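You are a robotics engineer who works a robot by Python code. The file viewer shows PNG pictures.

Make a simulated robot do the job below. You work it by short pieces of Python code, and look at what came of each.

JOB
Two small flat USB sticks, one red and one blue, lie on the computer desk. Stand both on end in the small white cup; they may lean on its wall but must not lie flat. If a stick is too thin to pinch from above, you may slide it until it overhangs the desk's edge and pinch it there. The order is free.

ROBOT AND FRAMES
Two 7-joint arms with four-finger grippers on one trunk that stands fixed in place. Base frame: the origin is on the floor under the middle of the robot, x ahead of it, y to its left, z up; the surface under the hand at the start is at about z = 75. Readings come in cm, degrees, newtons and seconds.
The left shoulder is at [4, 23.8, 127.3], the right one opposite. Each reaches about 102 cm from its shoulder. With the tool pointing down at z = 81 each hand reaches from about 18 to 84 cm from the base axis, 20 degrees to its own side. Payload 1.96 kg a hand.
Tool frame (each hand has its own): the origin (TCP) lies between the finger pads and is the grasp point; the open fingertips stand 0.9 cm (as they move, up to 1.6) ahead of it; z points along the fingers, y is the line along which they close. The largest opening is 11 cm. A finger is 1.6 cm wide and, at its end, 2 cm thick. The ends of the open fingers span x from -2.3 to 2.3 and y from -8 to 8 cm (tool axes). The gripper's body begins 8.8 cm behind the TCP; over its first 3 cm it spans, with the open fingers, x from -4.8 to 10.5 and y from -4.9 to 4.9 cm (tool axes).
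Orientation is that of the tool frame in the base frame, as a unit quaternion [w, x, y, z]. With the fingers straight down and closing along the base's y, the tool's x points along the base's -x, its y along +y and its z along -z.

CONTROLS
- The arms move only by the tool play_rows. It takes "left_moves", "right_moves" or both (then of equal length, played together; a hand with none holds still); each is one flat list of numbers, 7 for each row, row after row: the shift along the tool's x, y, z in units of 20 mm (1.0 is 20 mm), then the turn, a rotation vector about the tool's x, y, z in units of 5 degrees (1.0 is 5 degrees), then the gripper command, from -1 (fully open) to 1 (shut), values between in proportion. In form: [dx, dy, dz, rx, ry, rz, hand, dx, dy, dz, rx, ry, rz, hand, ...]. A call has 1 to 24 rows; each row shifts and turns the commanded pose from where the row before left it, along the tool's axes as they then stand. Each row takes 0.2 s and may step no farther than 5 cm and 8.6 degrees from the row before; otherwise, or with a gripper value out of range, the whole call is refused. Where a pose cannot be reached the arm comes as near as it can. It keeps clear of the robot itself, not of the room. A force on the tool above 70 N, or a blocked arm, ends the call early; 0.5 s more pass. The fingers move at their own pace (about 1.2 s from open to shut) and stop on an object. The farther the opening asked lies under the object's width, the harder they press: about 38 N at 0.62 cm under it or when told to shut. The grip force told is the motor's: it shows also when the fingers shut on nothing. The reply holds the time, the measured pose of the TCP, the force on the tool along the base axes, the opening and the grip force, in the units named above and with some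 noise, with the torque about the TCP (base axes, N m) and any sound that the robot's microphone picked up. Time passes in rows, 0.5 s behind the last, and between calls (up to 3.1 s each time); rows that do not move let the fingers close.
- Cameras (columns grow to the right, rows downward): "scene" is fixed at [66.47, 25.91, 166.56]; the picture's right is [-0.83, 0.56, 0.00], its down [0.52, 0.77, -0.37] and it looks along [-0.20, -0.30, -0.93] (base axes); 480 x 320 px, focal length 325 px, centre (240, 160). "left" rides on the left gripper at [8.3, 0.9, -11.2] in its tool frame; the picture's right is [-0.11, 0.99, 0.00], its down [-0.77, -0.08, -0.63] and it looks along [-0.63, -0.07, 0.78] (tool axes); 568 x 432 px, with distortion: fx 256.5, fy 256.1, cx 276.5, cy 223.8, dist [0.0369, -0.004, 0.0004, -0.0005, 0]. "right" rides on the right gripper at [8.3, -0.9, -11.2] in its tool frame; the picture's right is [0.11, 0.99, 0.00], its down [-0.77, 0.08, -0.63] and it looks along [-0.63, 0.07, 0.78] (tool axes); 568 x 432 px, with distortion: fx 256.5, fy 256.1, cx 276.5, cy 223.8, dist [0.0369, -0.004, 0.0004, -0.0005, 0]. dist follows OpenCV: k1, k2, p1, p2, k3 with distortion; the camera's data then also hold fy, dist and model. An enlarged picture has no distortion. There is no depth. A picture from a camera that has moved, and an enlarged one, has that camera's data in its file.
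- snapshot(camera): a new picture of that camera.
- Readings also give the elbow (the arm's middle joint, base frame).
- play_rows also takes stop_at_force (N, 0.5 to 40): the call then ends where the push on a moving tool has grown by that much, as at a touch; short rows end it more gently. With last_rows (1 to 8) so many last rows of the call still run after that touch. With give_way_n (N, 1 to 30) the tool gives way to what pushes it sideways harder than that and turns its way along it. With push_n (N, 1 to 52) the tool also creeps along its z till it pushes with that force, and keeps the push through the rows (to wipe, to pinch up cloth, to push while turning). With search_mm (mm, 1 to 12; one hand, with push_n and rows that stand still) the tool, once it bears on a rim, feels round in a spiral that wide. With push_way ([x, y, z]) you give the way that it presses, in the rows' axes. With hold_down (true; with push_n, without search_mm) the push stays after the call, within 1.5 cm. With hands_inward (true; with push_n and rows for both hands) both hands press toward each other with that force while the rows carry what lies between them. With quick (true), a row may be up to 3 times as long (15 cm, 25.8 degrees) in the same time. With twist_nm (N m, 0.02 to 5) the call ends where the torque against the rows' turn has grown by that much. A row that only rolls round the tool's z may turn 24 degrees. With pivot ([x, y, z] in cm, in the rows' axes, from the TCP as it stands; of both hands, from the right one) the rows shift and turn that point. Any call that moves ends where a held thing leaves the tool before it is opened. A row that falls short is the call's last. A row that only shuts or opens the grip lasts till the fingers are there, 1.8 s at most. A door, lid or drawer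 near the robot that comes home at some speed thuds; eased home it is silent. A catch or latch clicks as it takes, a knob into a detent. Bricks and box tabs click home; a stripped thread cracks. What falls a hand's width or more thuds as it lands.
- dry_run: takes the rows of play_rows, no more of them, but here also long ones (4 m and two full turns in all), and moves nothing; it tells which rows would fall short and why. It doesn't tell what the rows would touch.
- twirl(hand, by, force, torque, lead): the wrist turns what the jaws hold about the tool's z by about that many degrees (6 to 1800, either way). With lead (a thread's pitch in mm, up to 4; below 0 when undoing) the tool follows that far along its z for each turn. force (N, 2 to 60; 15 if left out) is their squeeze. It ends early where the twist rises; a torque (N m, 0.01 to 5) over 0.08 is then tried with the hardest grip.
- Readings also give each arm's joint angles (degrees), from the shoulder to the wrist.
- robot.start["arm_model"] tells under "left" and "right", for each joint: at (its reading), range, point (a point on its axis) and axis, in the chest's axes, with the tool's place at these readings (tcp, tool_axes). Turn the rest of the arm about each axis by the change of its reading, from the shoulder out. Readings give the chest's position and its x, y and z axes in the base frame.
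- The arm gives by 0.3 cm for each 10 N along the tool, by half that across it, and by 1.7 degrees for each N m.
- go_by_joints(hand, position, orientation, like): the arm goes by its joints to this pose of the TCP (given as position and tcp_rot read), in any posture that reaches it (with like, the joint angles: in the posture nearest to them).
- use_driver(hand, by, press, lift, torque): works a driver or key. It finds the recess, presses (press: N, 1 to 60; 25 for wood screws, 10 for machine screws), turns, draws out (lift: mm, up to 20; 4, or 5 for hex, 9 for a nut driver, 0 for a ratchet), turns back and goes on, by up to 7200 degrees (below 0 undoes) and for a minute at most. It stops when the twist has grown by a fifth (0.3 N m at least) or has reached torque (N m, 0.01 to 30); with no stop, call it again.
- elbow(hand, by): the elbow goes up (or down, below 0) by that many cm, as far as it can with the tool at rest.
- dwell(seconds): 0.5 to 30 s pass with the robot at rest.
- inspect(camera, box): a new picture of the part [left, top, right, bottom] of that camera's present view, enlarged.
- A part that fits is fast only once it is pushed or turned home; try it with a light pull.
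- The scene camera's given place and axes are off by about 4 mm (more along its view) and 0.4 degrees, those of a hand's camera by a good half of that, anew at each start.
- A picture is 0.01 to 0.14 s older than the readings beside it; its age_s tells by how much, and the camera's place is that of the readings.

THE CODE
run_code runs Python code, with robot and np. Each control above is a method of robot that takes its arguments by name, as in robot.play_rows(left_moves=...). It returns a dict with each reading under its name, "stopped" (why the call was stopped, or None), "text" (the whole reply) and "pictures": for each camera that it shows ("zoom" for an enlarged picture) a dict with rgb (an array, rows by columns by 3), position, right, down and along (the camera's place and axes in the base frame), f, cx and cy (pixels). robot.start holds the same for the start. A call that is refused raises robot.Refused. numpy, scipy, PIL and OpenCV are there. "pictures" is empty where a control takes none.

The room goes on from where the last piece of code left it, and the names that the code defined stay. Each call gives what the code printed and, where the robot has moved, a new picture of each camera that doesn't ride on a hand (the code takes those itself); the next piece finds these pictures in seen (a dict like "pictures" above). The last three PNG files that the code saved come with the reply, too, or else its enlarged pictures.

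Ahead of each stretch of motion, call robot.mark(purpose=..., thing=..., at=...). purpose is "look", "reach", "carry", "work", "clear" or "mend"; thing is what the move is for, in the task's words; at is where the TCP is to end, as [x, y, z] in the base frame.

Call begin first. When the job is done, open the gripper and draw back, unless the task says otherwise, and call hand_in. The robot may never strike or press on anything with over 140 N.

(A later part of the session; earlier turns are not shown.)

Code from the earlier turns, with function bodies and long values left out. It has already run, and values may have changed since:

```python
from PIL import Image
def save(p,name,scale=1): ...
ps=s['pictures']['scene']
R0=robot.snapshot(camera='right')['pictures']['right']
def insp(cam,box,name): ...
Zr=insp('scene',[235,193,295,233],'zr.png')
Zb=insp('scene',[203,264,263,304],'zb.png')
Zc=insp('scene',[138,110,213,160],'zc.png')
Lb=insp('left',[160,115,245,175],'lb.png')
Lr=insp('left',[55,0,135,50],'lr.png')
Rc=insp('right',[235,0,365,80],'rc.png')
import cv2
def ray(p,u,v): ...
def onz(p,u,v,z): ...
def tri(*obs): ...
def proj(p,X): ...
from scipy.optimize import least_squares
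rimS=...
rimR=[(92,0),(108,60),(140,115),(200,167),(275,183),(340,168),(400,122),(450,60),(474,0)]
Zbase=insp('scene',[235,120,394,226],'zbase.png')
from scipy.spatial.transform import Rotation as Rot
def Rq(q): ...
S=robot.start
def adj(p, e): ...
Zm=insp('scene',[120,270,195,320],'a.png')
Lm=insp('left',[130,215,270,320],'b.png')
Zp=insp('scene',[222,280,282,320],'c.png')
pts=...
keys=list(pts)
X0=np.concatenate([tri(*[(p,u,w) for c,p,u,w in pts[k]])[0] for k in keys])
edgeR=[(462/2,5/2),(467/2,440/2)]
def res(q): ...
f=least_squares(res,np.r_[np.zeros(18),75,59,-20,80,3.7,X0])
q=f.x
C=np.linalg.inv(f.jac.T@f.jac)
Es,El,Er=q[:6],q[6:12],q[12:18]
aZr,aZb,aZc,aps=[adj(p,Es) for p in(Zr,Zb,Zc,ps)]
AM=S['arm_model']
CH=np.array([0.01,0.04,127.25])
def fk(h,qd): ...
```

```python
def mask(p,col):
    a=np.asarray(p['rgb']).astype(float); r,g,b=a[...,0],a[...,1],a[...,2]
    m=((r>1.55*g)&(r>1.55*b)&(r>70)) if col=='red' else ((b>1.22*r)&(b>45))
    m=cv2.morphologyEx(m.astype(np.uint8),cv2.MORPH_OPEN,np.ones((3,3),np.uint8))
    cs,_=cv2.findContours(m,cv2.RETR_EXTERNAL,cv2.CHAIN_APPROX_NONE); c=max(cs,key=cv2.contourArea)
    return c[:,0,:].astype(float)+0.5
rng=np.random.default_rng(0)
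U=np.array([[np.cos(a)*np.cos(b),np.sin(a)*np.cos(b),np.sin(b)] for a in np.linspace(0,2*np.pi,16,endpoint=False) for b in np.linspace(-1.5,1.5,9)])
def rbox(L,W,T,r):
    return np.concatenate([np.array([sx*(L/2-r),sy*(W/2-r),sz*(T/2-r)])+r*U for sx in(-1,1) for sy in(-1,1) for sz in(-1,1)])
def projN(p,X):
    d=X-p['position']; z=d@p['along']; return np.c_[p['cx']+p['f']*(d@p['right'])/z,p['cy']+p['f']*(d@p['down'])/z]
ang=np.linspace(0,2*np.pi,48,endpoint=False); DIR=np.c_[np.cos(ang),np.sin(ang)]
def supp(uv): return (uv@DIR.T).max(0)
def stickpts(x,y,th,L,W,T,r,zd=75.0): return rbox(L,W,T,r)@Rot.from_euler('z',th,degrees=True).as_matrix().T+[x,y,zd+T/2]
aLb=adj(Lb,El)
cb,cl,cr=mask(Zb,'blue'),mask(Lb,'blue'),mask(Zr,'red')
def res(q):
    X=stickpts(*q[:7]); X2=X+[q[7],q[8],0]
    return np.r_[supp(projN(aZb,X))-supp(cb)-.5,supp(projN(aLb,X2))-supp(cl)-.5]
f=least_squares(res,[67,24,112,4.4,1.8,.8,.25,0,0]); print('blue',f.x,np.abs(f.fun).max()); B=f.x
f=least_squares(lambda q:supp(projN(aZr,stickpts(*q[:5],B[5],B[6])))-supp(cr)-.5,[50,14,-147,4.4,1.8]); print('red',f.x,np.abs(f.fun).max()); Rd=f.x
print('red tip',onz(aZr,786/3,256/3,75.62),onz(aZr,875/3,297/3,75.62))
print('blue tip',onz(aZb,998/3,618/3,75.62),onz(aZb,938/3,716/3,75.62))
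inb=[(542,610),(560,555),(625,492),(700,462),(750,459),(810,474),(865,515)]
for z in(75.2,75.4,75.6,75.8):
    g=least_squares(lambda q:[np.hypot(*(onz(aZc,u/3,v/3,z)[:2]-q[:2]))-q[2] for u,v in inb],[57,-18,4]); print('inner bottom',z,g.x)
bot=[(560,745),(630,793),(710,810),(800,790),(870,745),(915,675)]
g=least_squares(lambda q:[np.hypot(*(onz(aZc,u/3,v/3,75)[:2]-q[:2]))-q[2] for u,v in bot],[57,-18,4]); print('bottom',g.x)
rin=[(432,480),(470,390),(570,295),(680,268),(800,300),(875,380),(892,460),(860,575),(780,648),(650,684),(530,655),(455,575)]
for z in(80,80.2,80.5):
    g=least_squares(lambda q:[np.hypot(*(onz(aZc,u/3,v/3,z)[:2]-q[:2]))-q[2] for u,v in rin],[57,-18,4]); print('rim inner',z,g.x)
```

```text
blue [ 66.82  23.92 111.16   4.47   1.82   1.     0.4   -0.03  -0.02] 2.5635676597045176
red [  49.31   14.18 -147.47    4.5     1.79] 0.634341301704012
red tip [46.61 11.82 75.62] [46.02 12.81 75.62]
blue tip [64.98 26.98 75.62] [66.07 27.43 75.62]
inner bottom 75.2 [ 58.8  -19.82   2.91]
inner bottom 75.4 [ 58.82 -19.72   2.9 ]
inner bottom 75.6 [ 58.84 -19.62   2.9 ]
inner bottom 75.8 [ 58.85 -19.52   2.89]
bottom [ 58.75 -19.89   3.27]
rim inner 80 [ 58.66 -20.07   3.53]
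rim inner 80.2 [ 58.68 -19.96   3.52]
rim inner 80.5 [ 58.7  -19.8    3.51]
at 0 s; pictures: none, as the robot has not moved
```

```python
from scipy.spatial.transform import Slerp
from scipy.interpolate import PchipInterpolator
def Rtool(phi,pitch):
    # phi: heading of tool x when pointing down; pitch: 0 = down, 90 = level along phi with x up
    h=np.array([np.cos(np.radians(phi)),np.sin(np.radians(phi)),0]);Z=np.array([0,0,1.])
    c,s=np.cos(np.radians(pitch)),np.sin(np.radians(pitch))
    x=c*h+s*Z; z=s*h-c*Z
    return np.c_[x,np.cross(z,x),z]
def G(w): return float(np.clip(1-w/5.5,-1,1))
def rows_from(P0,R0_,poses):
    out=[];P,R=np.array(P0,float),R0_
    for p,r,g in poses:
        out+=list(R.T@(np.array(p)-P)/2)+list(Rot.from_matrix(R.T@r).as_rotvec(degrees=True)/5)+[g]
        P,R=np.array(p,float),r
    return [float(v) for v in out]
def ease(n,a=0.22,b=0.3):
    t=(np.arange(n)+.5)/n; v=np.minimum(1,np.minimum((t+.03)/a,(1-t+.03)/b)); s=np.cumsum(v); return s/s[-1]
def spline(keys,n,**k):
    # keys: rows of [u, x,y,z, phi, pitch, grip]
    K=np.array(keys,float); F=PchipInterpolator(K[:,0],K[:,1:]); V=F(ease(n,**k))
    return [(v[:3],Rtool(v[3],v[4]),float(v[5])) for v in V]
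def chk(rows):
    a=np.array(rows).reshape(-1,7); print(len(a),'rows, max step',np.linalg.norm(a[:,:3],axis=1).max()*2,'cm',np.linalg.norm(a[:,3:6],axis=1).max()*5,'deg')
def ik(h,q0,P,R):
    q=np.array(q0,float)
    for _ in range(60):
        p,r,J,A=fk(h,q); e=np.r_[(P-p)/20,Rot.from_matrix(R@r.T).as_rotvec()]
        M=np.r_[np.cross(A,p-J).T/20,A.T]
        q+=np.degrees(M.T@np.linalg.solve(M@M.T+1e-4*np.eye(6),e))*.7
    return q
P0=np.array(S['right_position']);Rs=Rq(S['right_tcp_rot']); phi0=np.degrees(np.arctan2(Rs[1,0],Rs[0,0]))%360
def uh(a): return np.array([np.cos(np.radians(a)),np.sin(np.radians(a)),0])
phiB=291.2; tailB=np.array([66.82,23.92,0])+2.24*uh(phiB); gB=tailB+1.2*uh(phiB)
phiR=392.5; tailR=np.array([49.31,14.18,0])+2.25*uh(phiR); gR=tailR+1.2*uh(phiR)
cup=np.array([58.7,-19.92,0])
print(phi0,gB,gR)
p1=spline([[0,*P0,phi0,0,-1],[.55,67.6,4,86.5,phi0+.6*(phiB-phi0),0,-0.2],[.85,67.9,17.2,82.6,phiB-6,0,G(3.8)],[1,gB[0],gB[1],80.6,phiB,0,G(3.8)]],20)
r1=rows_from(P0,Rs,p1); chk(r1)
print(robot.dry_run(right_moves=r1)['text'])
seq=[(gB+[0,0,80.6],phiB,0),(gB+[0,0,76.6],phiB,0),(np.array([64,0,86]),310,35),(cup+2*uh(330)+[0,0,88],330,73),(cup+2*uh(330)+[0,0,83.2],330,73),(cup+[0,0,88],330,73),(np.array([55,0,86]),360,35),(gR+[0,0,80.6],phiR,0),(gR+[0,0,76.6],phiR,0),(np.array([55,-5,86]),420,35),(cup+2*uh(450)+[0,0,88],450,73),(cup+2*uh(450)+[0,0,83.2],450,73)]
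qq=np.array(S['right_joint angles']); prev=(P0,phi0,0)
for s_ in seq:
    for t in np.linspace(0,1,9)[1:]:
        qq=ik('right',qq,prev[0]*(1-t)+s_[0]*t,Rtool(prev[1]*(1-t)+s_[1]*t,prev[2]*(1-t)+s_[2]*t))
    prev=s_; f_=fk('right',qq); print(s_,qq.round(0),'elbow',f_[2][3].round(0),'ax6',f_[3][5])
print(robot.dry_run(right_moves=rows_from(P0,Rs,[(p,Rtool(a,b),0.3) for p,a,b in seq]))['text'])
im=cv2.resize(np.asarray(ps['rgb']).astype(np.uint8),None,fx=3,fy=3,interpolation=cv2.INTER_CUBIC)
c=fk('right',S['right_joint angles'])[2][5]
for rr in(6,8):
    u=proj(aps,c)*3; cv2.circle(im,tuple(int(v) for v in u),int(3*325.4*rr/((c-aps['position'])@aps['along'])),(0,255,0),1)
Image.fromarray(im[:480,:640]).save('ov.png')
```

```text
185.84494533604982 [68.06 20.71  0.  ] [52.22 16.03  0.  ]
20 rows, max step 3.134855097467443 cm 8.736971438455821 deg
right hand would fall short: row 16, 17, 18, 19, 20 (row 16: joint 2 at its end (1 is at the shoulder); short by 1.4 cm and 2.0 degrees; no clear posture reaches the last pose from here; it does with the tool turned by [11.0, -28.0, 0.0] degrees about the base axes)
(array([68.06, 20.71, 80.6 ]), 291.2, 0) [ 71. -34. -50.  -3.  60. -84. -52.] elbow [ 38.   3. 118.] ax6 [ 0.77 -0.47 -0.44]
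(array([68.06, 20.71, 76.6 ]), 291.2, 0) [5828. -751. 8098. 1083. -527. 4959. 1029.] elbow [ 38.  -1. 110.] ax6 [ 0.72 -0.48 -0.49]
(array([64,  0, 86]), 310, 35) [5806. -734. 8055. 1022. -506. 4912. 1035.] elbow [ 34. -15.  96.] ax6 [ 0.98 -0.2  -0.06]
(array([ 60.43, -20.92,  88.  ]), 330, 73) [5800. -700. 8025.  990. -531. 4926. 1035.] elbow [ 29. -42.  96.] ax6 [0.87 0.2  0.44]
(array([ 60.43, -20.92,  83.2 ]), 330, 73) [5798. -701. 8022.  997. -535. 4930. 1038.] elbow [ 29. -42.  95.] ax6 [0.88 0.24 0.4 ]
(array([ 58.7 , -19.92,  88.  ]), 330, 73) [5798. -701. 8026.  989. -532. 4923. 1035.] elbow [ 28. -42.  95.] ax6 [0.88 0.2  0.44]
(array([55,  0, 86]), 360, 35) [5807. -712. 8027.  988. -492. 4932. 1006.] elbow [ 35. -33.  97.] ax6 [0.97 0.24 0.07]
(array([52.22, 16.03, 80.6 ]), 392.5, 0) [5815. -734. 8027. 1025. -457. 4931.  966.] elbow [ 39. -16. 102.] ax6 [ 0.86  0.13 -0.5 ]
(array([52.22, 16.03, 76.6 ]), 392.5, 0) [5813. -735. 8026. 1030. -462. 4938.  961.] elbow [ 38. -15. 100.] ax6 [ 0.86  0.06 -0.5 ]
(array([55, -5, 86]), 420, 35) [5807. -694. 8036.  988. -465. 4970.  914.] elbow [ 31. -46. 100.] ax6 [ 0.96 -0.02 -0.29]
(array([ 58.7 , -17.92,  88.  ]), 450, 73) [5801. -688. 8057. 1022. -390. 4950.  831.] elbow [ 26. -49.  98.] ax6 [ 0.31  0.24 -0.92]
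(array([ 58.7 , -17.92,  83.2 ]), 450, 73) [5799. -691. 8057. 1029. -390. 4948.  825.] elbow [ 26. -47.  97.] ax6 [ 0.23  0.23 -0.95]
right hand would fall short: row 1, 2, 3 (row 1: joint 2 at its end (1 is at the shoulder); short by 4.6 cm and 11.0 degrees; another posture of the arm reaches the last pose)
at 0 s; pictures: scene, ov.png
```

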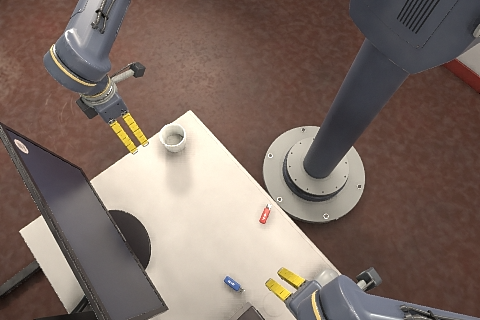

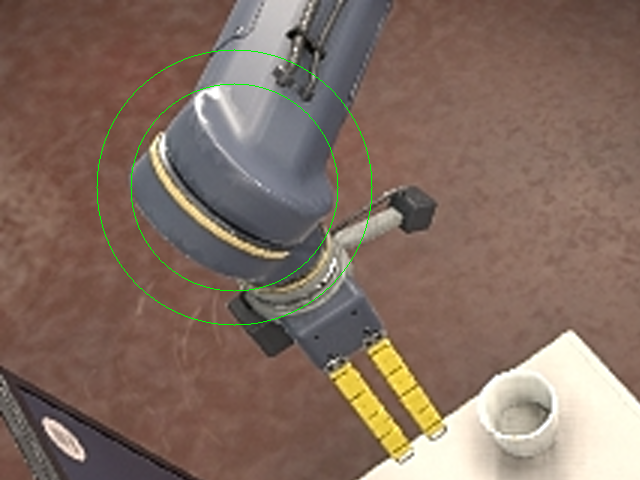

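```python
def segd(a,b,c):
    t=np.clip((c-a)@(b-a)/((b-a)@(b-a)),0,1); return np.linalg.norm(a+t*(b-a)-c)
PCc=np.array([65.7,29.9,99.7])
def ikj(h,q0,P,R,j3):
    idx=[0,1,3,4,5,6]
    def r(v):
        q=np.zeros(7);q[idx]=v;q[2]=j3; p,rr,_,_=fk(h,q); return np.r_[(P-p)/20,Rot.from_matrix(R@rr.T).as_rotvec()]
    f=least_squares(r,np.array(q0,float)[idx]); q=np.zeros(7);q[idx]=f.x;q[2]=j3; return q,f.cost
qL=np.array(S['left_joint angles'])
for name,P,R in [('blue grasp',gB+[0,0,76.6],Rtool(phiB,0))]+[('place %d'%a,cup+2*uh(a)+[0,0,83.2],Rtool(a,73)) for a in(270,290,310)]:
    print(name)
    for j3 in(-90,-70,-50,-30,-10):
        for w in([126,-125,170],[-126,125,0]):
            q0=np.r_[qL[:4],w]; q,c=ikj('left',q0,P,R,j3); q=(q+180)%360-180; f_=fk('left',q)
            print('  ',q.round(0),round(c,5),'elbow',f_[2][3].round(0),'fore-PC %.1f'%segd(f_[2][4],f_[2][5],PCc),'ax6',f_[3][5])
PL0=np.array(S['left_position']);RL0=Rq(S['left_tcp_rot'])
for end in(phiB,phiB-360):
    pp=spline([[0,*PL0,phi0,0,-1],[.5,61,21,97,(phi0+end)/2,0,0],[1,gB[0],gB[1],76.6,end,0,G(3.8)]],24)
    print(end,robot.dry_run(left_moves=rows_from(PL0,RL0,pp))['text'])
```

```text
blue grasp
   [ 66.  26. -90.  65.  99. -86. 178.] 0.0 elbow [ 42.  40. 111.] fore-PC 5.6 ax6 [-0.8  -0.34  0.5 ]
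   [  66.   26.  -90.   65. -130.   86.  -52.] 0.0 elbow [ 42.  40. 111.] fore-PC 5.6 ax6 [0.26 0.83 0.5 ]
   [ 57.  24. -70.  65.  91. -99. 179.] 0.0 elbow [ 40.  39. 106.] fore-PC 5.8 ax6 [-0.8  -0.32  0.5 ]
   [  57.   24.  -70.   65. -149.   99.  -61.] 0.0 elbow [ 40.  39. 106.] fore-PC 5.8 ax6 [0.11 0.86 0.5 ]
   [  49.   20.  -50.   65.   82. -112.  179.] 0.0 elbow [ 37.  36. 101.] fore-PC 6.7 ax6 [-0.8  -0.33  0.5 ]
   [  49.   20.  -50.   65. -170.  112.  -74.] 0.0 elbow [ 37.  36. 101.] fore-PC 6.7 ax6 [-0.08  0.86  0.5 ]
   [  42.   12.  -30.   65.   71. -123.  175.] 0.0 elbow [35. 32. 97.] fore-PC 7.8 ax6 [-0.78 -0.38  0.5 ]
   [ 42.  12. -30.  65. 166. 123. -90.] 0.0 elbow [35. 32. 97.] fore-PC 7.8 ax6 [-0.32  0.81  0.5 ]
   [  39.    2.  -10.   65.  141.  130. -107.] 0.0 elbow [34. 25. 95.] fore-PC 8.8 ax6 [-0.54  0.68  0.5 ]
   [  39.    2.  -10.   65.  141.  130. -107.] 0.0 elbow [34. 25. 95.] fore-PC 8.8 ax6 [-0.54  0.68  0.5 ]
place 270
   [ 56.   8. -90.  64. 157. -32.  91.] 0.0 elbow [ 41.  26. 102.] fore-PC 20.9 ax6 [-0.01  0.23  0.97]
   [  56.    8.  -90.   64.  -39.   32. -106.] 0.0 elbow [ 41.  26. 102.] fore-PC 20.9 ax6 [-0.23  0.72 -0.65]
   [ 46.   6. -70.  64. 129. -43. 110.] 0.0 elbow [37. 25. 97.] fore-PC 24.6 ax6 [-0.29  0.24  0.93]
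   [ 46.   6. -70.  64. -73.  43. -92.] 0.0 elbow [37. 25. 97.] fore-PC 24.6 ax6 [-0.04  0.73 -0.68]
   [ 37.   1. -50.  64. 111. -57. 120.] 0.0 elbow [32. 22. 93.] fore-PC 28.5 ax6 [-0.43  0.26  0.87]
   [ 37.   1. -50.  64. -99.  57. -91.] 0.0 elbow [32. 22. 93.] fore-PC 28.5 ax6 [-0.02  0.73 -0.68]
   [ 30.  -7. -30.  64.  99. -74. 124.] 0.0 elbow [29. 17. 91.] fore-PC 31.3 ax6 [-0.48  0.27  0.83]
   [  30.   -7.  -30.   64. -123.   74.  -97.] 0.0 elbow [29. 17. 91.] fore-PC 31.3 ax6 [-0.11  0.73 -0.68]
   [ 27. -17. -10.  64.  87. -90. 125.] 0.0 elbow [26. 10. 91.] fore-PC 32.3 ax6 [-0.49  0.27  0.83]
   [  27.  -17.  -10.   64. -146.   90. -108.] 0.0 elbow [26. 10. 91.] fore-PC 32.3 ax6 [-0.27  0.72 -0.64]
place 290
   [  52.   11.  -90.   77.   34.   -4. -158.] 0.0 elbow [ 39.  29. 100.] fore-PC 23.6 ax6 [-0.95  0.26 -0.16]
   [  52.   11.  -90.   77. -147.    4.   20.] 0.0 elbow [ 39.  29. 100.] fore-PC 23.6 ax6 [0.63 0.64 0.43]
   [ 40.   9. -70.  77.  77. -19. 151.] 0.0 elbow [33. 28. 94.] fore-PC 28.5 ax6 [-0.83  0.08  0.55]
   [  40.    9.  -70.   77. -112.   19.  -38.] 0.0 elbow [33. 28. 94.] fore-PC 28.5 ax6 [ 0.42  0.83 -0.37]
   [ 30.   3. -50.  77.  77. -36. 143.] 0.0 elbow [28. 23. 90.] fore-PC 33.1 ax6 [-0.76  0.07  0.65]
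   [  30.    3.  -50.   77. -121.   36.  -56.] 0.0 elbow [28. 23. 90.] fore-PC 33.1 ax6 [ 0.22  0.81 -0.54]
   [  21.   -8.  -30.   77. -135.   54.  -73.] 0.0 elbow [22. 16. 88.] fore-PC 35.4 ax6 [-0.    0.76 -0.64]
   [  21.   -8.  -30.   77. -135.   54.  -73.] 0.0 elbow [22. 16. 88.] fore-PC 35.4 ax6 [-0.    0.76 -0.64]
   [ 16. -21. -10.  77.  69. -71. 129.] 0.0 elbow [19.  8. 89.] fore-PC 35.5 ax6 [-0.61  0.08  0.79]
   [  16.  -21.  -10.   77. -151.   71.  -91.] 0.0 elbow [19.  8. 89.] fore-PC 35.5 ax6 [-0.26  0.68 -0.68]
place 310
   [ 48.   9. -90.  84. -15. -33. -92.] 0.0 elbow [37. 28. 98.] fore-PC 27.7 ax6 [-0.49  0.54 -0.68]
   [ 48.   9. -90.  84. 148.  33.  71.] 0.0 elbow [37. 28. 98.] fore-PC 27.7 ax6 [0.06 0.37 0.93]
   [ 35.   7. -70.  84. 167.  28.  36.] 0.0 elbow [30. 26. 92.] fore-PC 33.6 ax6 [0.33 0.7  0.63]
   [ 35.   7. -70.  84. 167.  28.  36.] 0.0 elbow [30. 26. 92.] fore-PC 33.6 ax6 [0.33 0.7  0.63]
   [  23.   -0.  -50.   84.   24.  -30. -171.] 0.0 elbow [23. 21. 87.] fore-PC 39.1 ax6 [-0.99 -0.15  0.02]
   [  23.   -0.  -50.   84. -171.   30.   -6.] 0.0 elbow [23. 21. 87.] fore-PC 39.1 ax6 [0.33 0.94 0.05]
   [ 13. -12. -30.  84.  40. -40. 156.] 0.0 elbow [17. 13. 86.] fore-PC 41.1 ax6 [-0.85 -0.22  0.48]
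   [  13.  -12.  -30.   84. -160.   40.  -44.] 0.0 elbow [17. 13. 86.] fore-PC 41.1 ax6 [ 0.05  0.9  -0.43]
   [  8. -27. -10.  84.  47. -52. 133.] 0.0 elbow [12.  4. 89.] fore-PC 41.1 ax6 [-0.64 -0.15  0.75]
   [   8.  -27.  -10.   84. -161.   52.  -75.] 0.0 elbow [12.  4. 89.] fore-PC 41.1 ax6 [-0.29  0.7  -0.65]
291.2 every row is in reach
-68.80000000000001 left hand would fall short: row 23, 24 (row 23: joint 7 at its end (1 is at the shoulder); short by 0.9 cm and 4.0 degrees; another posture of the arm reaches the last pose)
at 0 s; pictures: scene
```

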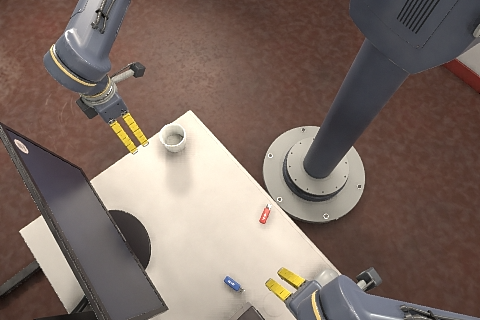

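```python
for name,P,R in [('blue grasp',gB+[0,0,76.6],Rtool(phiB,0)),('hover',gB+[0,0,82],Rtool(phiB,0))]+[('place %d'%a,cup+2*uh(a)+[0,0,83.2],Rtool(a,73)) for a in(260,270,280)]:
    print(name); q=np.array([66,26,-90,65,99,-86,178.]) if 'place' not in name else np.array([56,8,-90,64,157,-32,91.])
    for j3 in(-90,-100,-110,-120,-130,-140,-147):
        q,c=ikj('left',q,P,R,j3); f_=fk('left',q)
        print('  ',q.round(0),round(c,5),'elbow',f_[2][3].round(0),'fore-PC %.1f'%segd(f_[2][4],f_[2][5],PCc),'ax6',f_[3][5])
save(ps,'scene.png',3)
Zw=insp('scene',[30,0,160,130],'zw.png'); save(Zw,'zw.png',2)
```

```text
blue grasp
   [ 66.  26. -90.  65.  99. -86. 178.] 0.0 elbow [ 42.  40. 111.] fore-PC 5.6 ax6 [-0.8  -0.34  0.5 ]
   [  71.   25. -100.   65.  104.  -79.  177.] 0.0 elbow [ 43.  40. 113.] fore-PC 5.8 ax6 [-0.79 -0.36  0.5 ]
   [  76.   24. -110.   65.  108.  -72.  175.] 0.0 elbow [ 44.  39. 116.] fore-PC 6.1 ax6 [-0.78 -0.38  0.5 ]
   [  80.   22. -120.   65.  114.  -65.  173.] 0.0 elbow [ 45.  38. 118.] fore-PC 6.6 ax6 [-0.76 -0.41  0.5 ]
   [  84.   20. -130.   65.  120.  -58.  169.] 0.0 elbow [ 46.  36. 121.] fore-PC 7.1 ax6 [-0.73 -0.46  0.5 ]
   [  88.   16. -140.   65.  128.  -51.  164.] 0.0 elbow [ 47.  34. 123.] fore-PC 7.7 ax6 [-0.69 -0.52  0.5 ]
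   [  90.   14. -147.   65.  135.  -47.  160.] 0.0 elbow [ 47.  32. 124.] fore-PC 8.1 ax6 [-0.65 -0.57  0.5 ]
hover
   [ 71.  28. -90.  71. 103. -91. 183.] 0.0 elbow [ 42.  42. 114.] fore-PC 8.4 ax6 [-0.82 -0.27  0.5 ]
   [  76.   28. -100.   71.  107.  -83.  181.] 0.0 elbow [ 43.  42. 117.] fore-PC 8.9 ax6 [-0.81 -0.3   0.5 ]
   [  81.   27. -110.   71.  111.  -76.  179.] 0.0 elbow [ 44.  41. 120.] fore-PC 9.4 ax6 [-0.8  -0.33  0.5 ]
   [  86.   25. -120.   71.  116.  -69.  176.] 0.0 elbow [ 45.  40. 122.] fore-PC 9.8 ax6 [-0.78 -0.37  0.5 ]
   [  90.   22. -130.   71.  121.  -61.  172.] 0.0 elbow [ 46.  38. 125.] fore-PC 10.2 ax6 [-0.76 -0.42  0.5 ]
   [  94.   18. -140.   71.  129.  -54.  167.] 0.0 elbow [ 47.  36. 128.] fore-PC 10.5 ax6 [-0.72 -0.49  0.5 ]
   [  96.   15. -147.   71.  135.  -49.  162.] 0.0 elbow [ 47.  34. 129.] fore-PC 10.7 ax6 [-0.67 -0.54  0.5 ]
place 260
   [ 57.   4. -90.  54. 164. -50.  91.] 0.0 elbow [ 41.  24. 103.] fore-PC 20.6 ax6 [0.02 0.22 0.97]
   [  61.    4. -100.   54.  178.  -48.   83.] 0.0 elbow [ 43.  23. 106.] fore-PC 19.8 ax6 [0.14 0.21 0.97]
   [  66.    3. -110.   54.  193.  -47.   75.] 0.0 elbow [ 44.  23. 108.] fore-PC 19.5 ax6 [0.27 0.19 0.94]
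   [  69.    1. -120.   54.  209.  -48.   67.] 0.0 elbow [ 45.  22. 110.] fore-PC 19.9 ax6 [0.38 0.18 0.91]
   [  73.   -2. -130.   54.  224.  -51.   60.] 0.0 elbow [ 46.  20. 112.] fore-PC 20.9 ax6 [0.47 0.18 0.86]
   [  76.   -5. -140.   54.  240.  -55.   55.] 0.0 elbow [ 46.  18. 114.] fore-PC 22.4 ax6 [0.54 0.18 0.82]
   [  78.   -7. -147.   54.  250.  -58.   53.] 0.0 elbow [ 46.  16. 115.] fore-PC 23.6 ax6 [0.57 0.18 0.8 ]
place 270
   [ 56.   8. -90.  64. 157. -32.  91.] 0.0 elbow [ 41.  26. 102.] fore-PC 20.9 ax6 [-0.01  0.23  0.97]
   [  61.    7. -100.   64.  176.  -30.   77.] 0.0 elbow [ 42.  26. 105.] fore-PC 19.7 ax6 [0.19 0.23 0.95]
   [  65.    6. -110.   64.  198.  -29.   63.] 0.0 elbow [ 44.  25. 108.] fore-PC 19.2 ax6 [0.4  0.25 0.88]
   [  70.    4. -120.   64.  220.  -32.   50.] 0.0 elbow [ 45.  24. 110.] fore-PC 19.5 ax6 [0.56 0.28 0.78]
   [  74.    1. -130.   64.  239.  -37.   41.] 0.0 elbow [ 46.  22. 113.] fore-PC 20.5 ax6 [0.65 0.31 0.69]
   [  78.   -3. -140.   64.  255.  -44.   37.] 0.0 elbow [ 47.  20. 115.] fore-PC 22.2 ax6 [0.69 0.33 0.64]
   [  80.   -6. -147.   64.  265.  -49.   35.] 0.0 elbow [ 47.  18. 117.] fore-PC 23.7 ax6 [0.71 0.33 0.62]
place 280
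   [ 54.  10. -90.  71. 146. -15.  95.] 0.0 elbow [ 40.  28. 101.] fore-PC 22.0 ax6 [-0.11  0.21  0.97]
   [  59.    9. -100.   71.  185.  -13.   62.] 0.0 elbow [ 42.  28. 104.] fore-PC 20.5 ax6 [0.35 0.32 0.88]
   [  65.    8. -110.   71.  224.  -16.   32.] 0.0 elbow [ 44.  27. 107.] fore-PC 19.7 ax6 [0.66 0.47 0.58]
   [  70.    6. -120.   71.  249.  -22.   18.] 0.0 elbow [ 45.  25. 110.] fore-PC 19.8 ax6 [0.74 0.54 0.4 ]
   [  75.    2. -130.   71.  266.  -30.   14.] 0.0 elbow [ 46.  23. 113.] fore-PC 20.8 ax6 [0.76 0.56 0.34]
   [  79.   -2. -140.   71.  278.  -39.   14.] 0.0 elbow [ 47.  20. 116.] fore-PC 22.6 ax6 [0.75 0.56 0.35]
   [  81.   -5. -147.   71.  286.  -45.   16.] 0.0 elbow [ 47.  18. 118.] fore-PC 24.3 ax6 [0.75 0.55 0.38]
zw.png (320, 480, 3) {'position': array([ 66.47,  25.91, 166.56]), 'right': array([-0.83,  0.56,  0.  ]), 'down': array([ 0.52,  0.77, -0.37]), 'along': array([-0.2 , -0.3 , -0.93]), 'f': np.float64(800.9), 'cx': np.float64(590.8), 'cy': np.float64(393.8), 'age_s': np.float64(0.081)}
at 0 s; pictures: scene.png, zw.png
```

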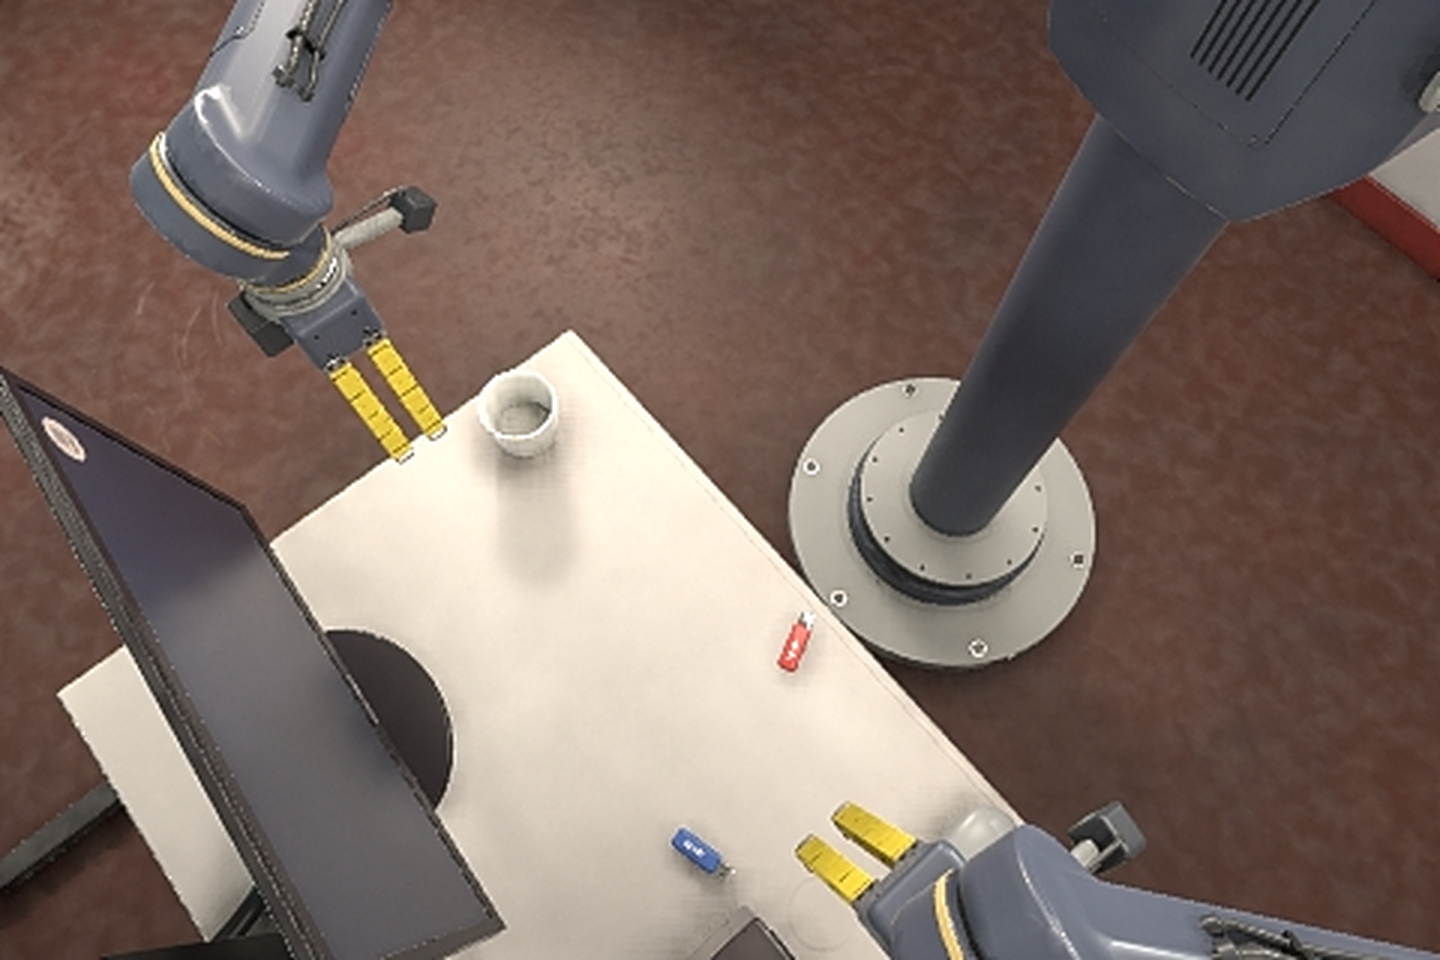

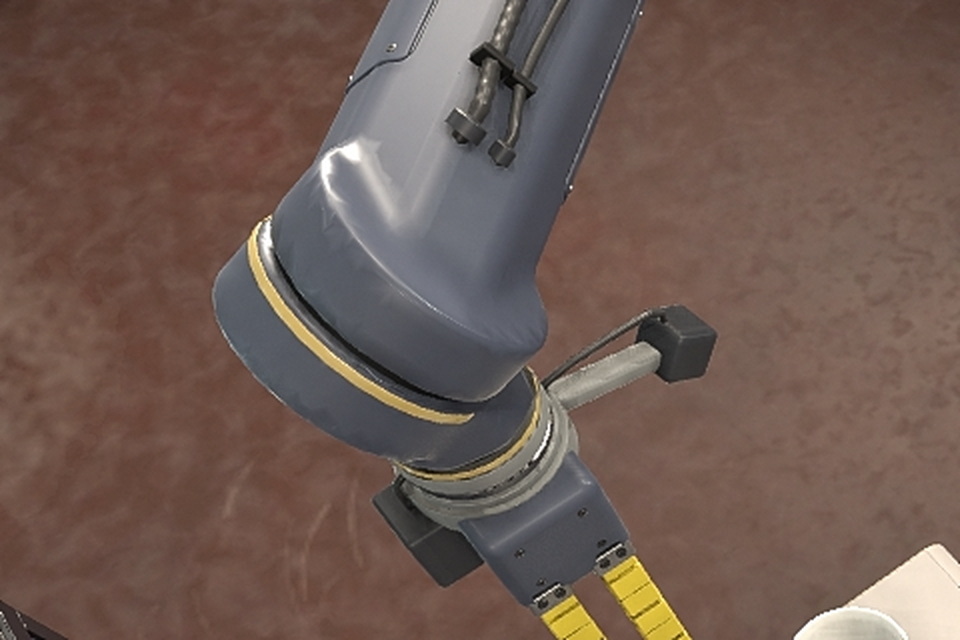

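```python
def seqrows(P,R,seq): return rows_from(P,R,[(np.array(p,float),Rtool(a,b),0.3) for p,a,b in seq])
for a in(380,392.5,405,420):
    seq=[([60,-5,90],270,0),([54,8,85],350,0),(gR+[0,0,81],phiR,0),(gR+[0,0,76.6],phiR,0),(gR+[0,0,81],phiR,0),([54,0,86],(phiR+a)/2,35),(cup+1*uh(a)+[0,0,89],a,73),(cup+2*uh(a)+[0,0,83.2],a,73),(cup+2*uh(a)+[0,0,86],a,73),(cup-12*uh(a)+[0,0,93],a,73)]
    print('R',a,robot.dry_run(right_moves=seqrows(P0,Rs,seq))['text'])
    qq=np.array(S['right_joint angles']); prev=(P0,phi0,0)
    for s_ in seq:
        for t in np.linspace(0,1,9)[1:]:
            qq=ik('right',qq,np.array(prev[0])*(1-t)+np.array(s_[0])*t,Rtool(prev[1]*(1-t)+s_[1]*t,prev[2]*(1-t)+s_[2]*t))
        prev=s_; f_=fk('right',qq); print('    ',s_[1:],qq.round(0),'elbow',f_[2][3].round(0))
for a in(260,270,280,290,300):
    seq=[([61,21,97],240,0),(gB+[0,0,82],phiB,0),(gB+[0,0,76.6],phiB,0),(gB+[0,0,81],phiB,0),([63,4,86],(phiB+a)/2,25),(cup+1*uh(a)+[0,0,89],a,73),(cup+2*uh(a)+[0,0,83.2],a,73),(cup+2*uh(a)+[0,0,86],a,73),(cup-12*uh(a)+[0,0,93],a,73)]
    print('L',a,robot.dry_run(left_moves=seqrows(PL0,RL0,seq))['text'])
```

```text
R 380 every row is in reach
     (270, 0) [  65.   19.  -74.   90.  107. -119.   17.] elbow [ 43. -35. 110.]
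     (350, 0) [  56.    4.  -72.   86.   99. -125.  -53.] elbow [ 42. -24. 104.]
     (392.5, 0) [  52.   -6.  -72.   75.   89. -121.  -99.] elbow [ 39. -16. 101.]
     (392.5, 0) [  49.   -7.  -72.   70.   82. -115. -106.] elbow [ 38. -15. 100.]
     (392.5, 0) [  52.   -6.  -72.   75.   89. -121.  -99.] elbow [ 39. -16. 101.]
     (386.25, 35) [  41.   22.  -67.  116.   54. -102. -100.] elbow [ 33. -38.  96.]
     (380, 73) [  22.   47.  -54.  117.   -6.  -46. -100.] elbow [ 18. -54.  98.]
     (380, 73) [ 19.  43. -53. 108. -16. -38. -99.] elbow [ 17. -52.  95.]
     (380, 73) [  21.   44.  -54.  112.  -11.  -41. -100.] elbow [ 18. -53.  97.]
     (380, 73) [  6.  60. -48. 136. -12. -51. -92.] elbow [  9. -61. 103.]
R 392.5 every row is in reach
     (270, 0) [  65.   19.  -74.   90.  107. -119.   17.] elbow [ 43. -35. 110.]
     (350, 0) [  56.    4.  -72.   86.   99. -125.  -53.] elbow [ 42. -24. 104.]
     (392.5, 0) [  52.   -6.  -72.   75.   89. -121.  -99.] elbow [ 39. -16. 101.]
     (392.5, 0) [  49.   -7.  -72.   70.   82. -115. -106.] elbow [ 38. -15. 100.]
     (392.5, 0) [  52.   -6.  -72.   75.   89. -121.  -99.] elbow [ 39. -16. 101.]
     (392.5, 35) [  41.   24.  -65.  116.   55.  -97. -109.] elbow [ 32. -39.  97.]
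     (392.5, 73) [  20.   48.  -48.  114.    9.  -26. -127.] elbow [ 17. -55.  99.]
     (392.5, 73) [  17.   44.  -47.  105.    3.  -19. -129.] elbow [ 16. -53.  96.]
     (392.5, 73) [  19.   46.  -48.  109.    6.  -22. -128.] elbow [ 17. -54.  97.]
     (392.5, 73) [  -2.   62.  -31.  129.    2.  -23. -120.] elbow [  6. -62. 105.]
R 405 every row is in reach
     (270, 0) [  65.   19.  -74.   90.  107. -119.   17.] elbow [ 43. -35. 110.]
     (350, 0) [  56.    4.  -72.   86.   99. -125.  -53.] elbow [ 42. -24. 104.]
     (392.5, 0) [  52.   -6.  -72.   75.   89. -121.  -99.] elbow [ 39. -16. 101.]
     (392.5, 0) [  49.   -7.  -72.   70.   82. -115. -106.] elbow [ 38. -15. 100.]
     (392.5, 0) [  52.   -6.  -72.   75.   89. -121.  -99.] elbow [ 39. -16. 101.]
     (398.75, 35) [  40.   25.  -64.  115.   57.  -93. -118.] elbow [ 32. -40.  97.]
     (405, 73) [  29.   53.  -58.  108.   38.  -10. -160.] elbow [ 19. -58. 103.]
     (405, 73) [  28.   49.  -61.  100.   35.   -3. -164.] elbow [ 20. -56. 101.]
     (405, 73) [  29.   51.  -60.  104.   37.   -6. -162.] elbow [ 20. -56. 102.]
     (405, 73) [  13.   71.  -47.  120.   36.   -0. -160.] elbow [ 10. -65. 111.]
R 420 every row is in reach
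     (270, 0) [  65.   19.  -74.   90.  107. -119.   17.] elbow [ 43. -35. 110.]
     (350, 0) [  56.    4.  -72.   86.   99. -125.  -53.] elbow [ 42. -24. 104.]
     (392.5, 0) [  52.   -6.  -72.   75.   89. -121.  -99.] elbow [ 39. -16. 101.]
     (392.5, 0) [  49.   -7.  -72.   70.   82. -115. -106.] elbow [ 38. -15. 100.]
     (392.5, 0) [  52.   -6.  -72.   75.   89. -121.  -99.] elbow [ 39. -16. 101.]
     (406.25, 35) [  40.   26.  -62.  114.   61.  -89. -129.] elbow [ 32. -40.  97.]
     (420, 73) [  28.   51.  -50.  100.  125.  -27. -242.] elbow [ 20. -57. 102.]
     (420, 73) [  24.   45.  -47.   92.  128.  -31. -250.] elbow [ 19. -53.  98.]
     (420, 73) [  26.   48.  -49.   96.  126.  -29. -246.] elbow [ 20. -55. 100.]
     (420, 73) [  12.   64.  -34.  106.  144.  -36. -253.] elbow [ 11. -63. 108.]
L 260 every row is in reach
L 270 every row is in reach
L 280 every row is in reach
L 290 every row is in reach
L 300 left hand would fall short: row 5, 6 (row 5: joint 3, 7 at its end (1 is at the shoulder); short by 2.4 cm and 3.0 degrees; another posture of the arm reaches the last pose)
at 0 s; pictures: scene
```

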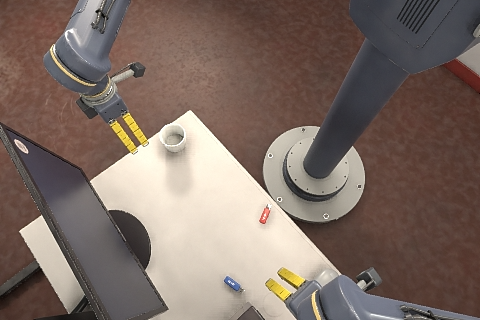

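```python
n=24; s=ease(n,.25,.35)
F=PchipInterpolator([0,.55,1],[P0,[58.5,1.5,89.5],[gR[0],gR[1],80.6]])
p1=[(F(s[i]),Rtool(phi0+8.55*(i+1),0),float(-1+(G(3.8)+1)*min(1,(i+1)/14))) for i in range(n)]
r1=rows_from(P0,Rs,p1); chk(r1)
d=robot.dry_run(right_moves=r1)['text']; print(d)
CMD={}
def play(h,poses,start=None,**k):
    P,R=start if start is not None else CMD[h]
    rows=rows_from(P,R,poses); o=robot.play_rows(**{h+'_moves':rows},**k)
    CMD[h]=(np.array(poses[-1][0],float),poses[-1][1])
    if o['stopped']: CMD[h]=(np.array(o[h+'_position']),Rq(o[h+'_tcp_rot']))
    print(o['text']); global last; last=o; return o
def pose(o,h):
    R=Rq(o[h+'_tcp_rot']); return np.array(o[h+'_position']),R
if 'every row' in d:
    robot.mark(purpose='reach',thing='red USB stick',at=[float(gR[0]),float(gR[1]),76.6])
    o=play('right',p1,start=(P0,Rs))
    H1=robot.snapshot(camera='right')['pictures']['right']; save(H1,'right.png',2)
```

```text
24 rows, max step 2.581342774764853 cm 8.55000000000008 deg
every row is in reach
clock: 5.2
left_position: [58.48, 35.63, 103.62]
left_tcp_rot: [0.001, -0.051, 0.999, 0.0]
left_wrist_force: [-0.5, -0.2, 0.9]
left_ft_torque: [0.0, 0.01, 0.01]
left_width: 11.02
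left_grasp_force: 0.1
left_joint angles: [73.8, 52.8, -67.7, 100.5, 126.2, -125.6, 95.2]
left_elbow: [32.44, 57.27, 120.23]
right_position: [52.16, 16.03, 80.84]
right_tcp_rot: [0.0, 0.963, 0.268, -0.002]
right_wrist_force: [0.4, 0.7, 0.0]
right_ft_torque: [0.01, -0.01, 0.0]
right_width: 3.92
right_grasp_force: 3.6
right_joint angles: [52.7, -6.3, -72.9, 74.2, 89.4, -119.9, -98.3]
right_elbow: [39.15, -16.08, 101.47]
right joints allow a turn about the tool's z of: [270.0, -70.0]
chest position: [0.01, 0.03, 127.25]
chest axes: [[1.0, 0.0, 0.0], [0.0, 1.0, 0.0001], [0.0, -0.0001, 1.0]]
at 5 s; pictures: scene, right.png
```

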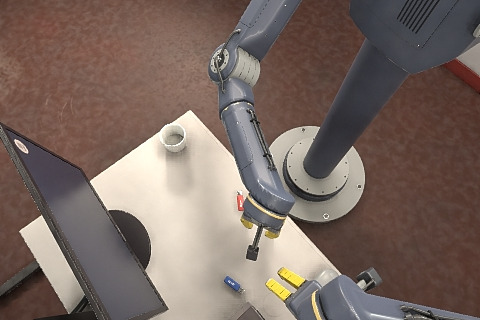

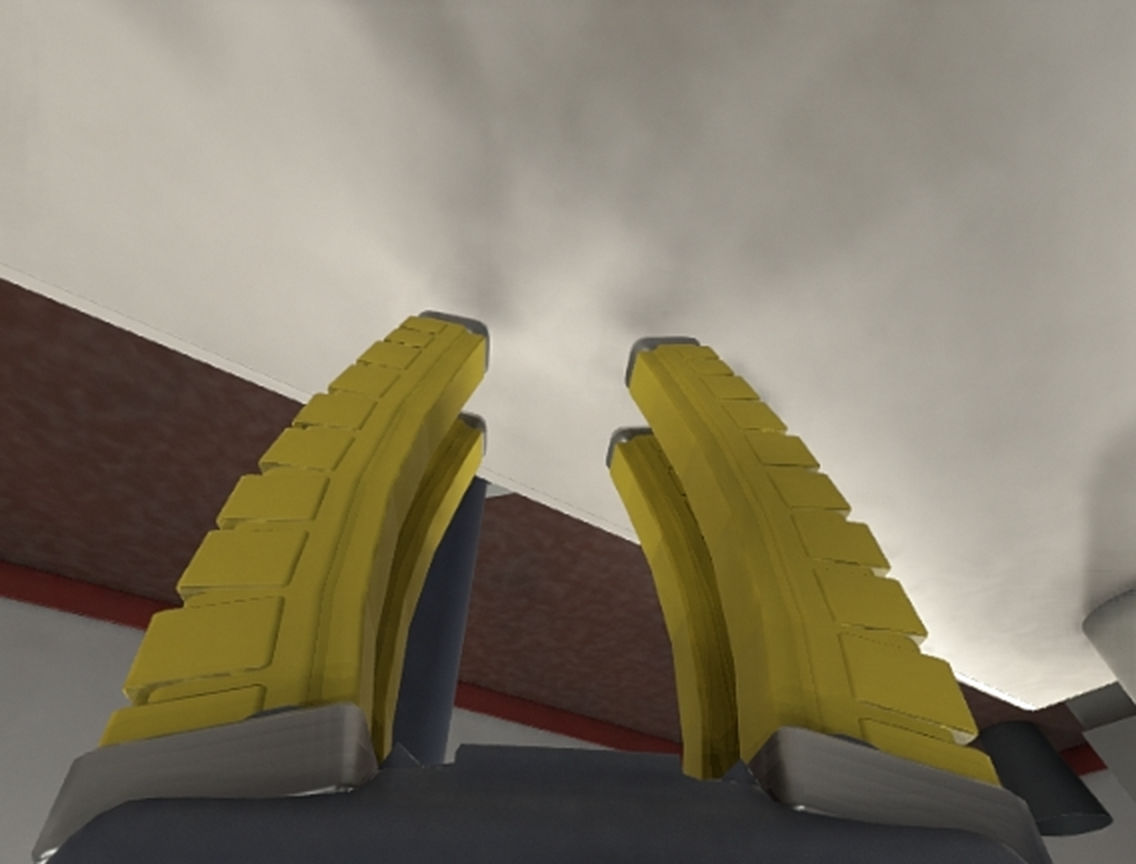

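```python
Z1=insp('scene',[205,175,295,235],'a.png'); save(Z1,'a.png',2)
H1z=insp('right',[290,130,420,230],'b.png'); save(H1z,'b.png',2)
print(proj(H1,[49.31,14.18,75.5])*2, proj(H1,[51.2,15.4,75.5])*2)
X=onz(aps,241,201,75.9); print(X,proj(H1,X)*2)
save(robot.snapshot(camera='scene')['pictures']['scene'],'scene.png',3)
```

```text
a.png (320, 480, 3) {'position': array([ 66.47,  25.91, 166.56]), 'right': array([-0.83,  0.56,  0.  ]), 'down': array([ 0.52,  0.77, -0.37]), 'along': array([-0.2 , -0.3 , -0.93]), 'f': np.float64(1735.3), 'cx': np.float64(186.7), 'cy': np.float64(-80.0), 'age_s': np.float64(0.059)}
b.png (434, 568, 3) {'position': array([58.77, 21.18, 91.86]), 'right': array([ 0.61, -0.8 , -0.  ]), 'down': array([-0.62, -0.47,  0.63]), 'along': array([-0.5 , -0.38, -0.78]), 'f': np.float64(1116.0), 'cx': np.float64(-54.4), 'cy': np.float64(406.8), 'age_s': np.float64(0.024)}
[550.04 416.49] [554.61 366.48]
[52.55  6.95 75.9 ] [739.92 458.5 ]
at 5 s; pictures: a.png, b.png, scene.png
```

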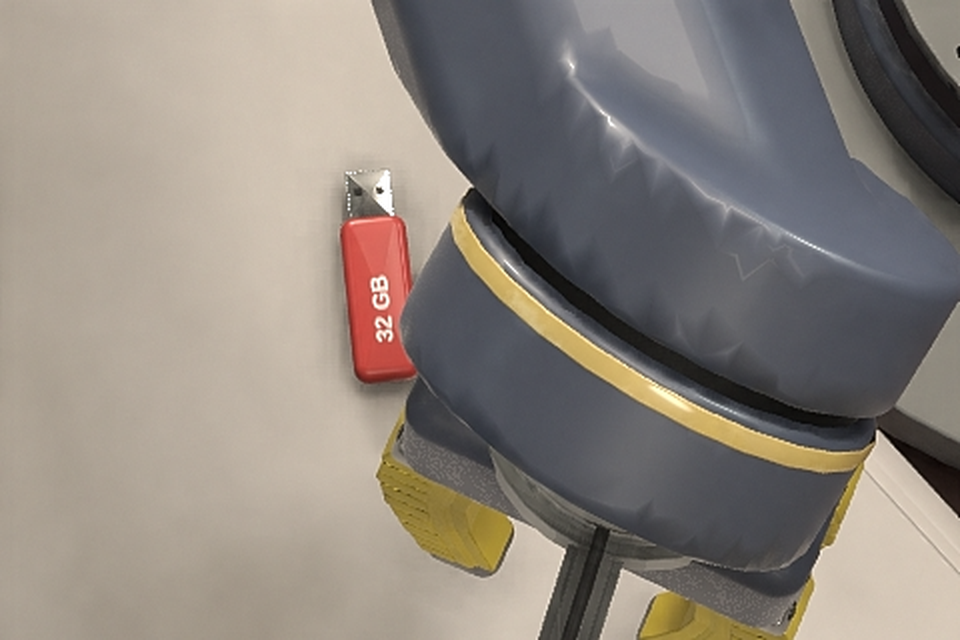

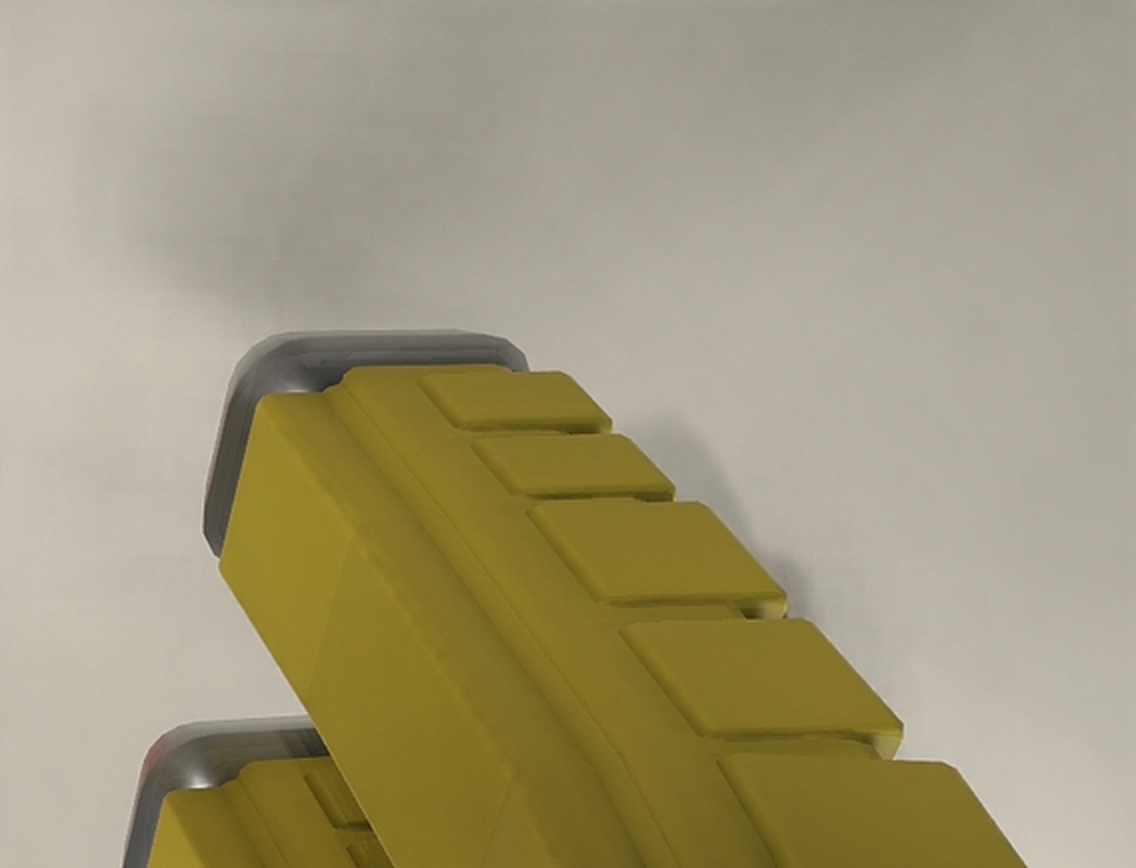

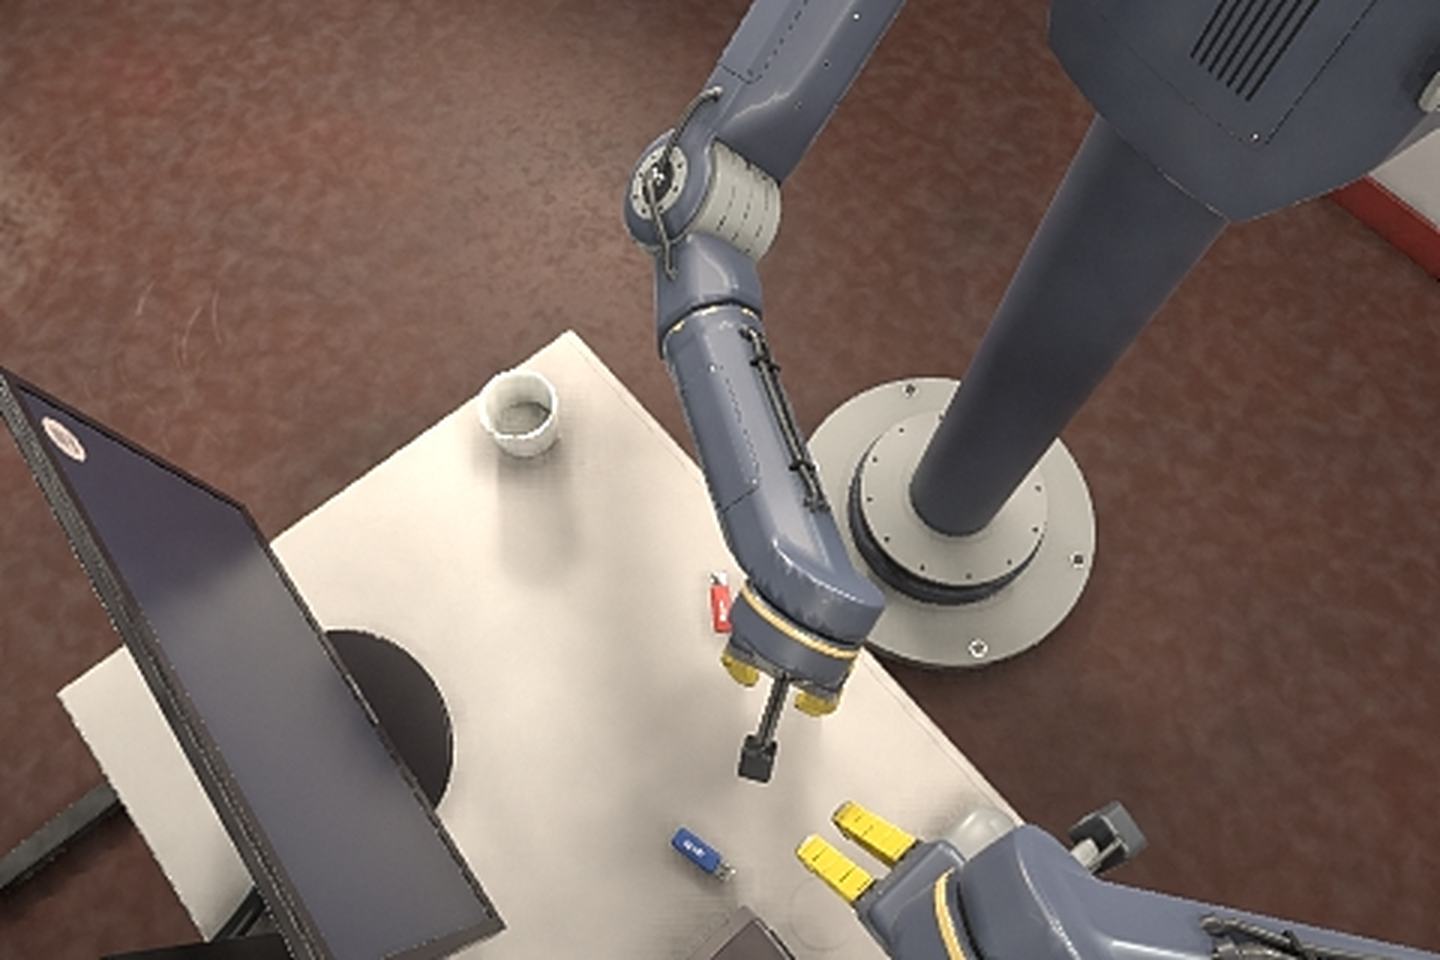

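```python
Z2=insp('scene',[211,181,271,221],'a.png'); save(Z2,'a.png',2); aZ2=adj(Z2,Es)
c2=mask(Z2,'red')
f=least_squares(lambda q:supp(projN(aZ2,stickpts(*q[:3],4.5,1.79,B[5],B[6])))-supp(c2)-.5,[52.5,7,-120],loss='soft_l1'); print('red',f.x,np.abs(f.fun).max()); Rd=f.x
H1f=insp('right',[190,135,370,272],'b.png'); save(H1f,'b.png',2)
def totool(p,o,h):
    P,R=pose(o,h); q=dict(p); q['position']=R.T@(np.array(p['position'])-P)
    for k in('right','down','along'): q[k]=R.T@np.array(p[k])
    return q
def onx(p,u,v,x):
    o_,d=ray(p,u,v); return o_+d*(x-o_[0])/d[0]
T1z=totool(H1z,o,'right'); print(T1z['position'],T1z['along'])
for nm,(u,v) in dict(capin=(245,350),capin2=(285,332),capout=(460,330),capout2=(525,360),yin=(262,395),yout=(560,372),in1=(355,535),in2=(520,770)).items(): print(nm,onx(T1z,u/2,v/2,2.3),onx(T1z,u/2,v/2,2.1))
for nm,(u,v) in dict(capfar=(204,530),yfar=(220,565),far2=(300,705)).items(): print(nm,onx(T1z,u/2,v/2,0.7),onx(T1z,u/2,v/2,0.9))
for nm,(u,v) in dict(c=(145,755),c2=(190,722),y=(168,795)).items(): print(nm,onx(T1z,u/2,v/2,-0.7))
```

```text
a.png (320, 480, 3) {'position': array([ 66.47,  25.91, 166.56]), 'right': array([-0.83,  0.56,  0.  ]), 'down': array([ 0.52,  0.77, -0.37]), 'along': array([-0.2 , -0.3 , -0.93]), 'f': np.float64(2602.9), 'cx': np.float64(232.0), 'cy': np.float64(-168.0), 'age_s': np.float64(0.059)}
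red [  52.9     7.28 -118.67] 2.8089007868109093
b.png (434, 568, 3) {'position': array([58.77, 21.18, 91.86]), 'right': array([ 0.61, -0.8 , -0.  ]), 'down': array([-0.62, -0.47,  0.63]), 'along': array([-0.5 , -0.38, -0.78]), 'f': np.float64(813.2), 'cx': np.float64(272.9), 'cy': np.float64(280.9), 'age_s': np.float64(0.024)}
[  8.28  -1.01 -11.05] [-0.63  0.07  0.78]
capin [2.3  1.75 1.06] [2.1  1.84 1.47]
capin2 [2.3  2.03 1.36] [2.1  2.13 1.77]
capout [2.3  3.18 1.63] [2.1  3.32 2.06]
capout2 [2.3  3.52 1.31] [2.1  3.67 1.72]
yin [2.3  1.78 0.51] [2.1  1.87 0.9 ]
yout [2.3  3.71 1.19] [2.1  3.87 1.6 ]
in1 [ 2.3   2.09 -0.95] [ 2.1   2.19 -0.62]
in2 [ 2.3   2.55 -2.91] [ 2.1   2.67 -2.64]
capfar [0.7  1.88 1.63] [0.9 1.8 1.3]
yfar [0.7  1.94 1.21] [0.9  1.86 0.89]
far2 [ 0.7   2.25 -0.27] [ 0.9   2.17 -0.56]
c [-0.7   1.68  0.97]
c2 [-0.7   2.03  1.39]
y [-0.7   1.8   0.55]
at 5 s; pictures: a.png, b.png
```

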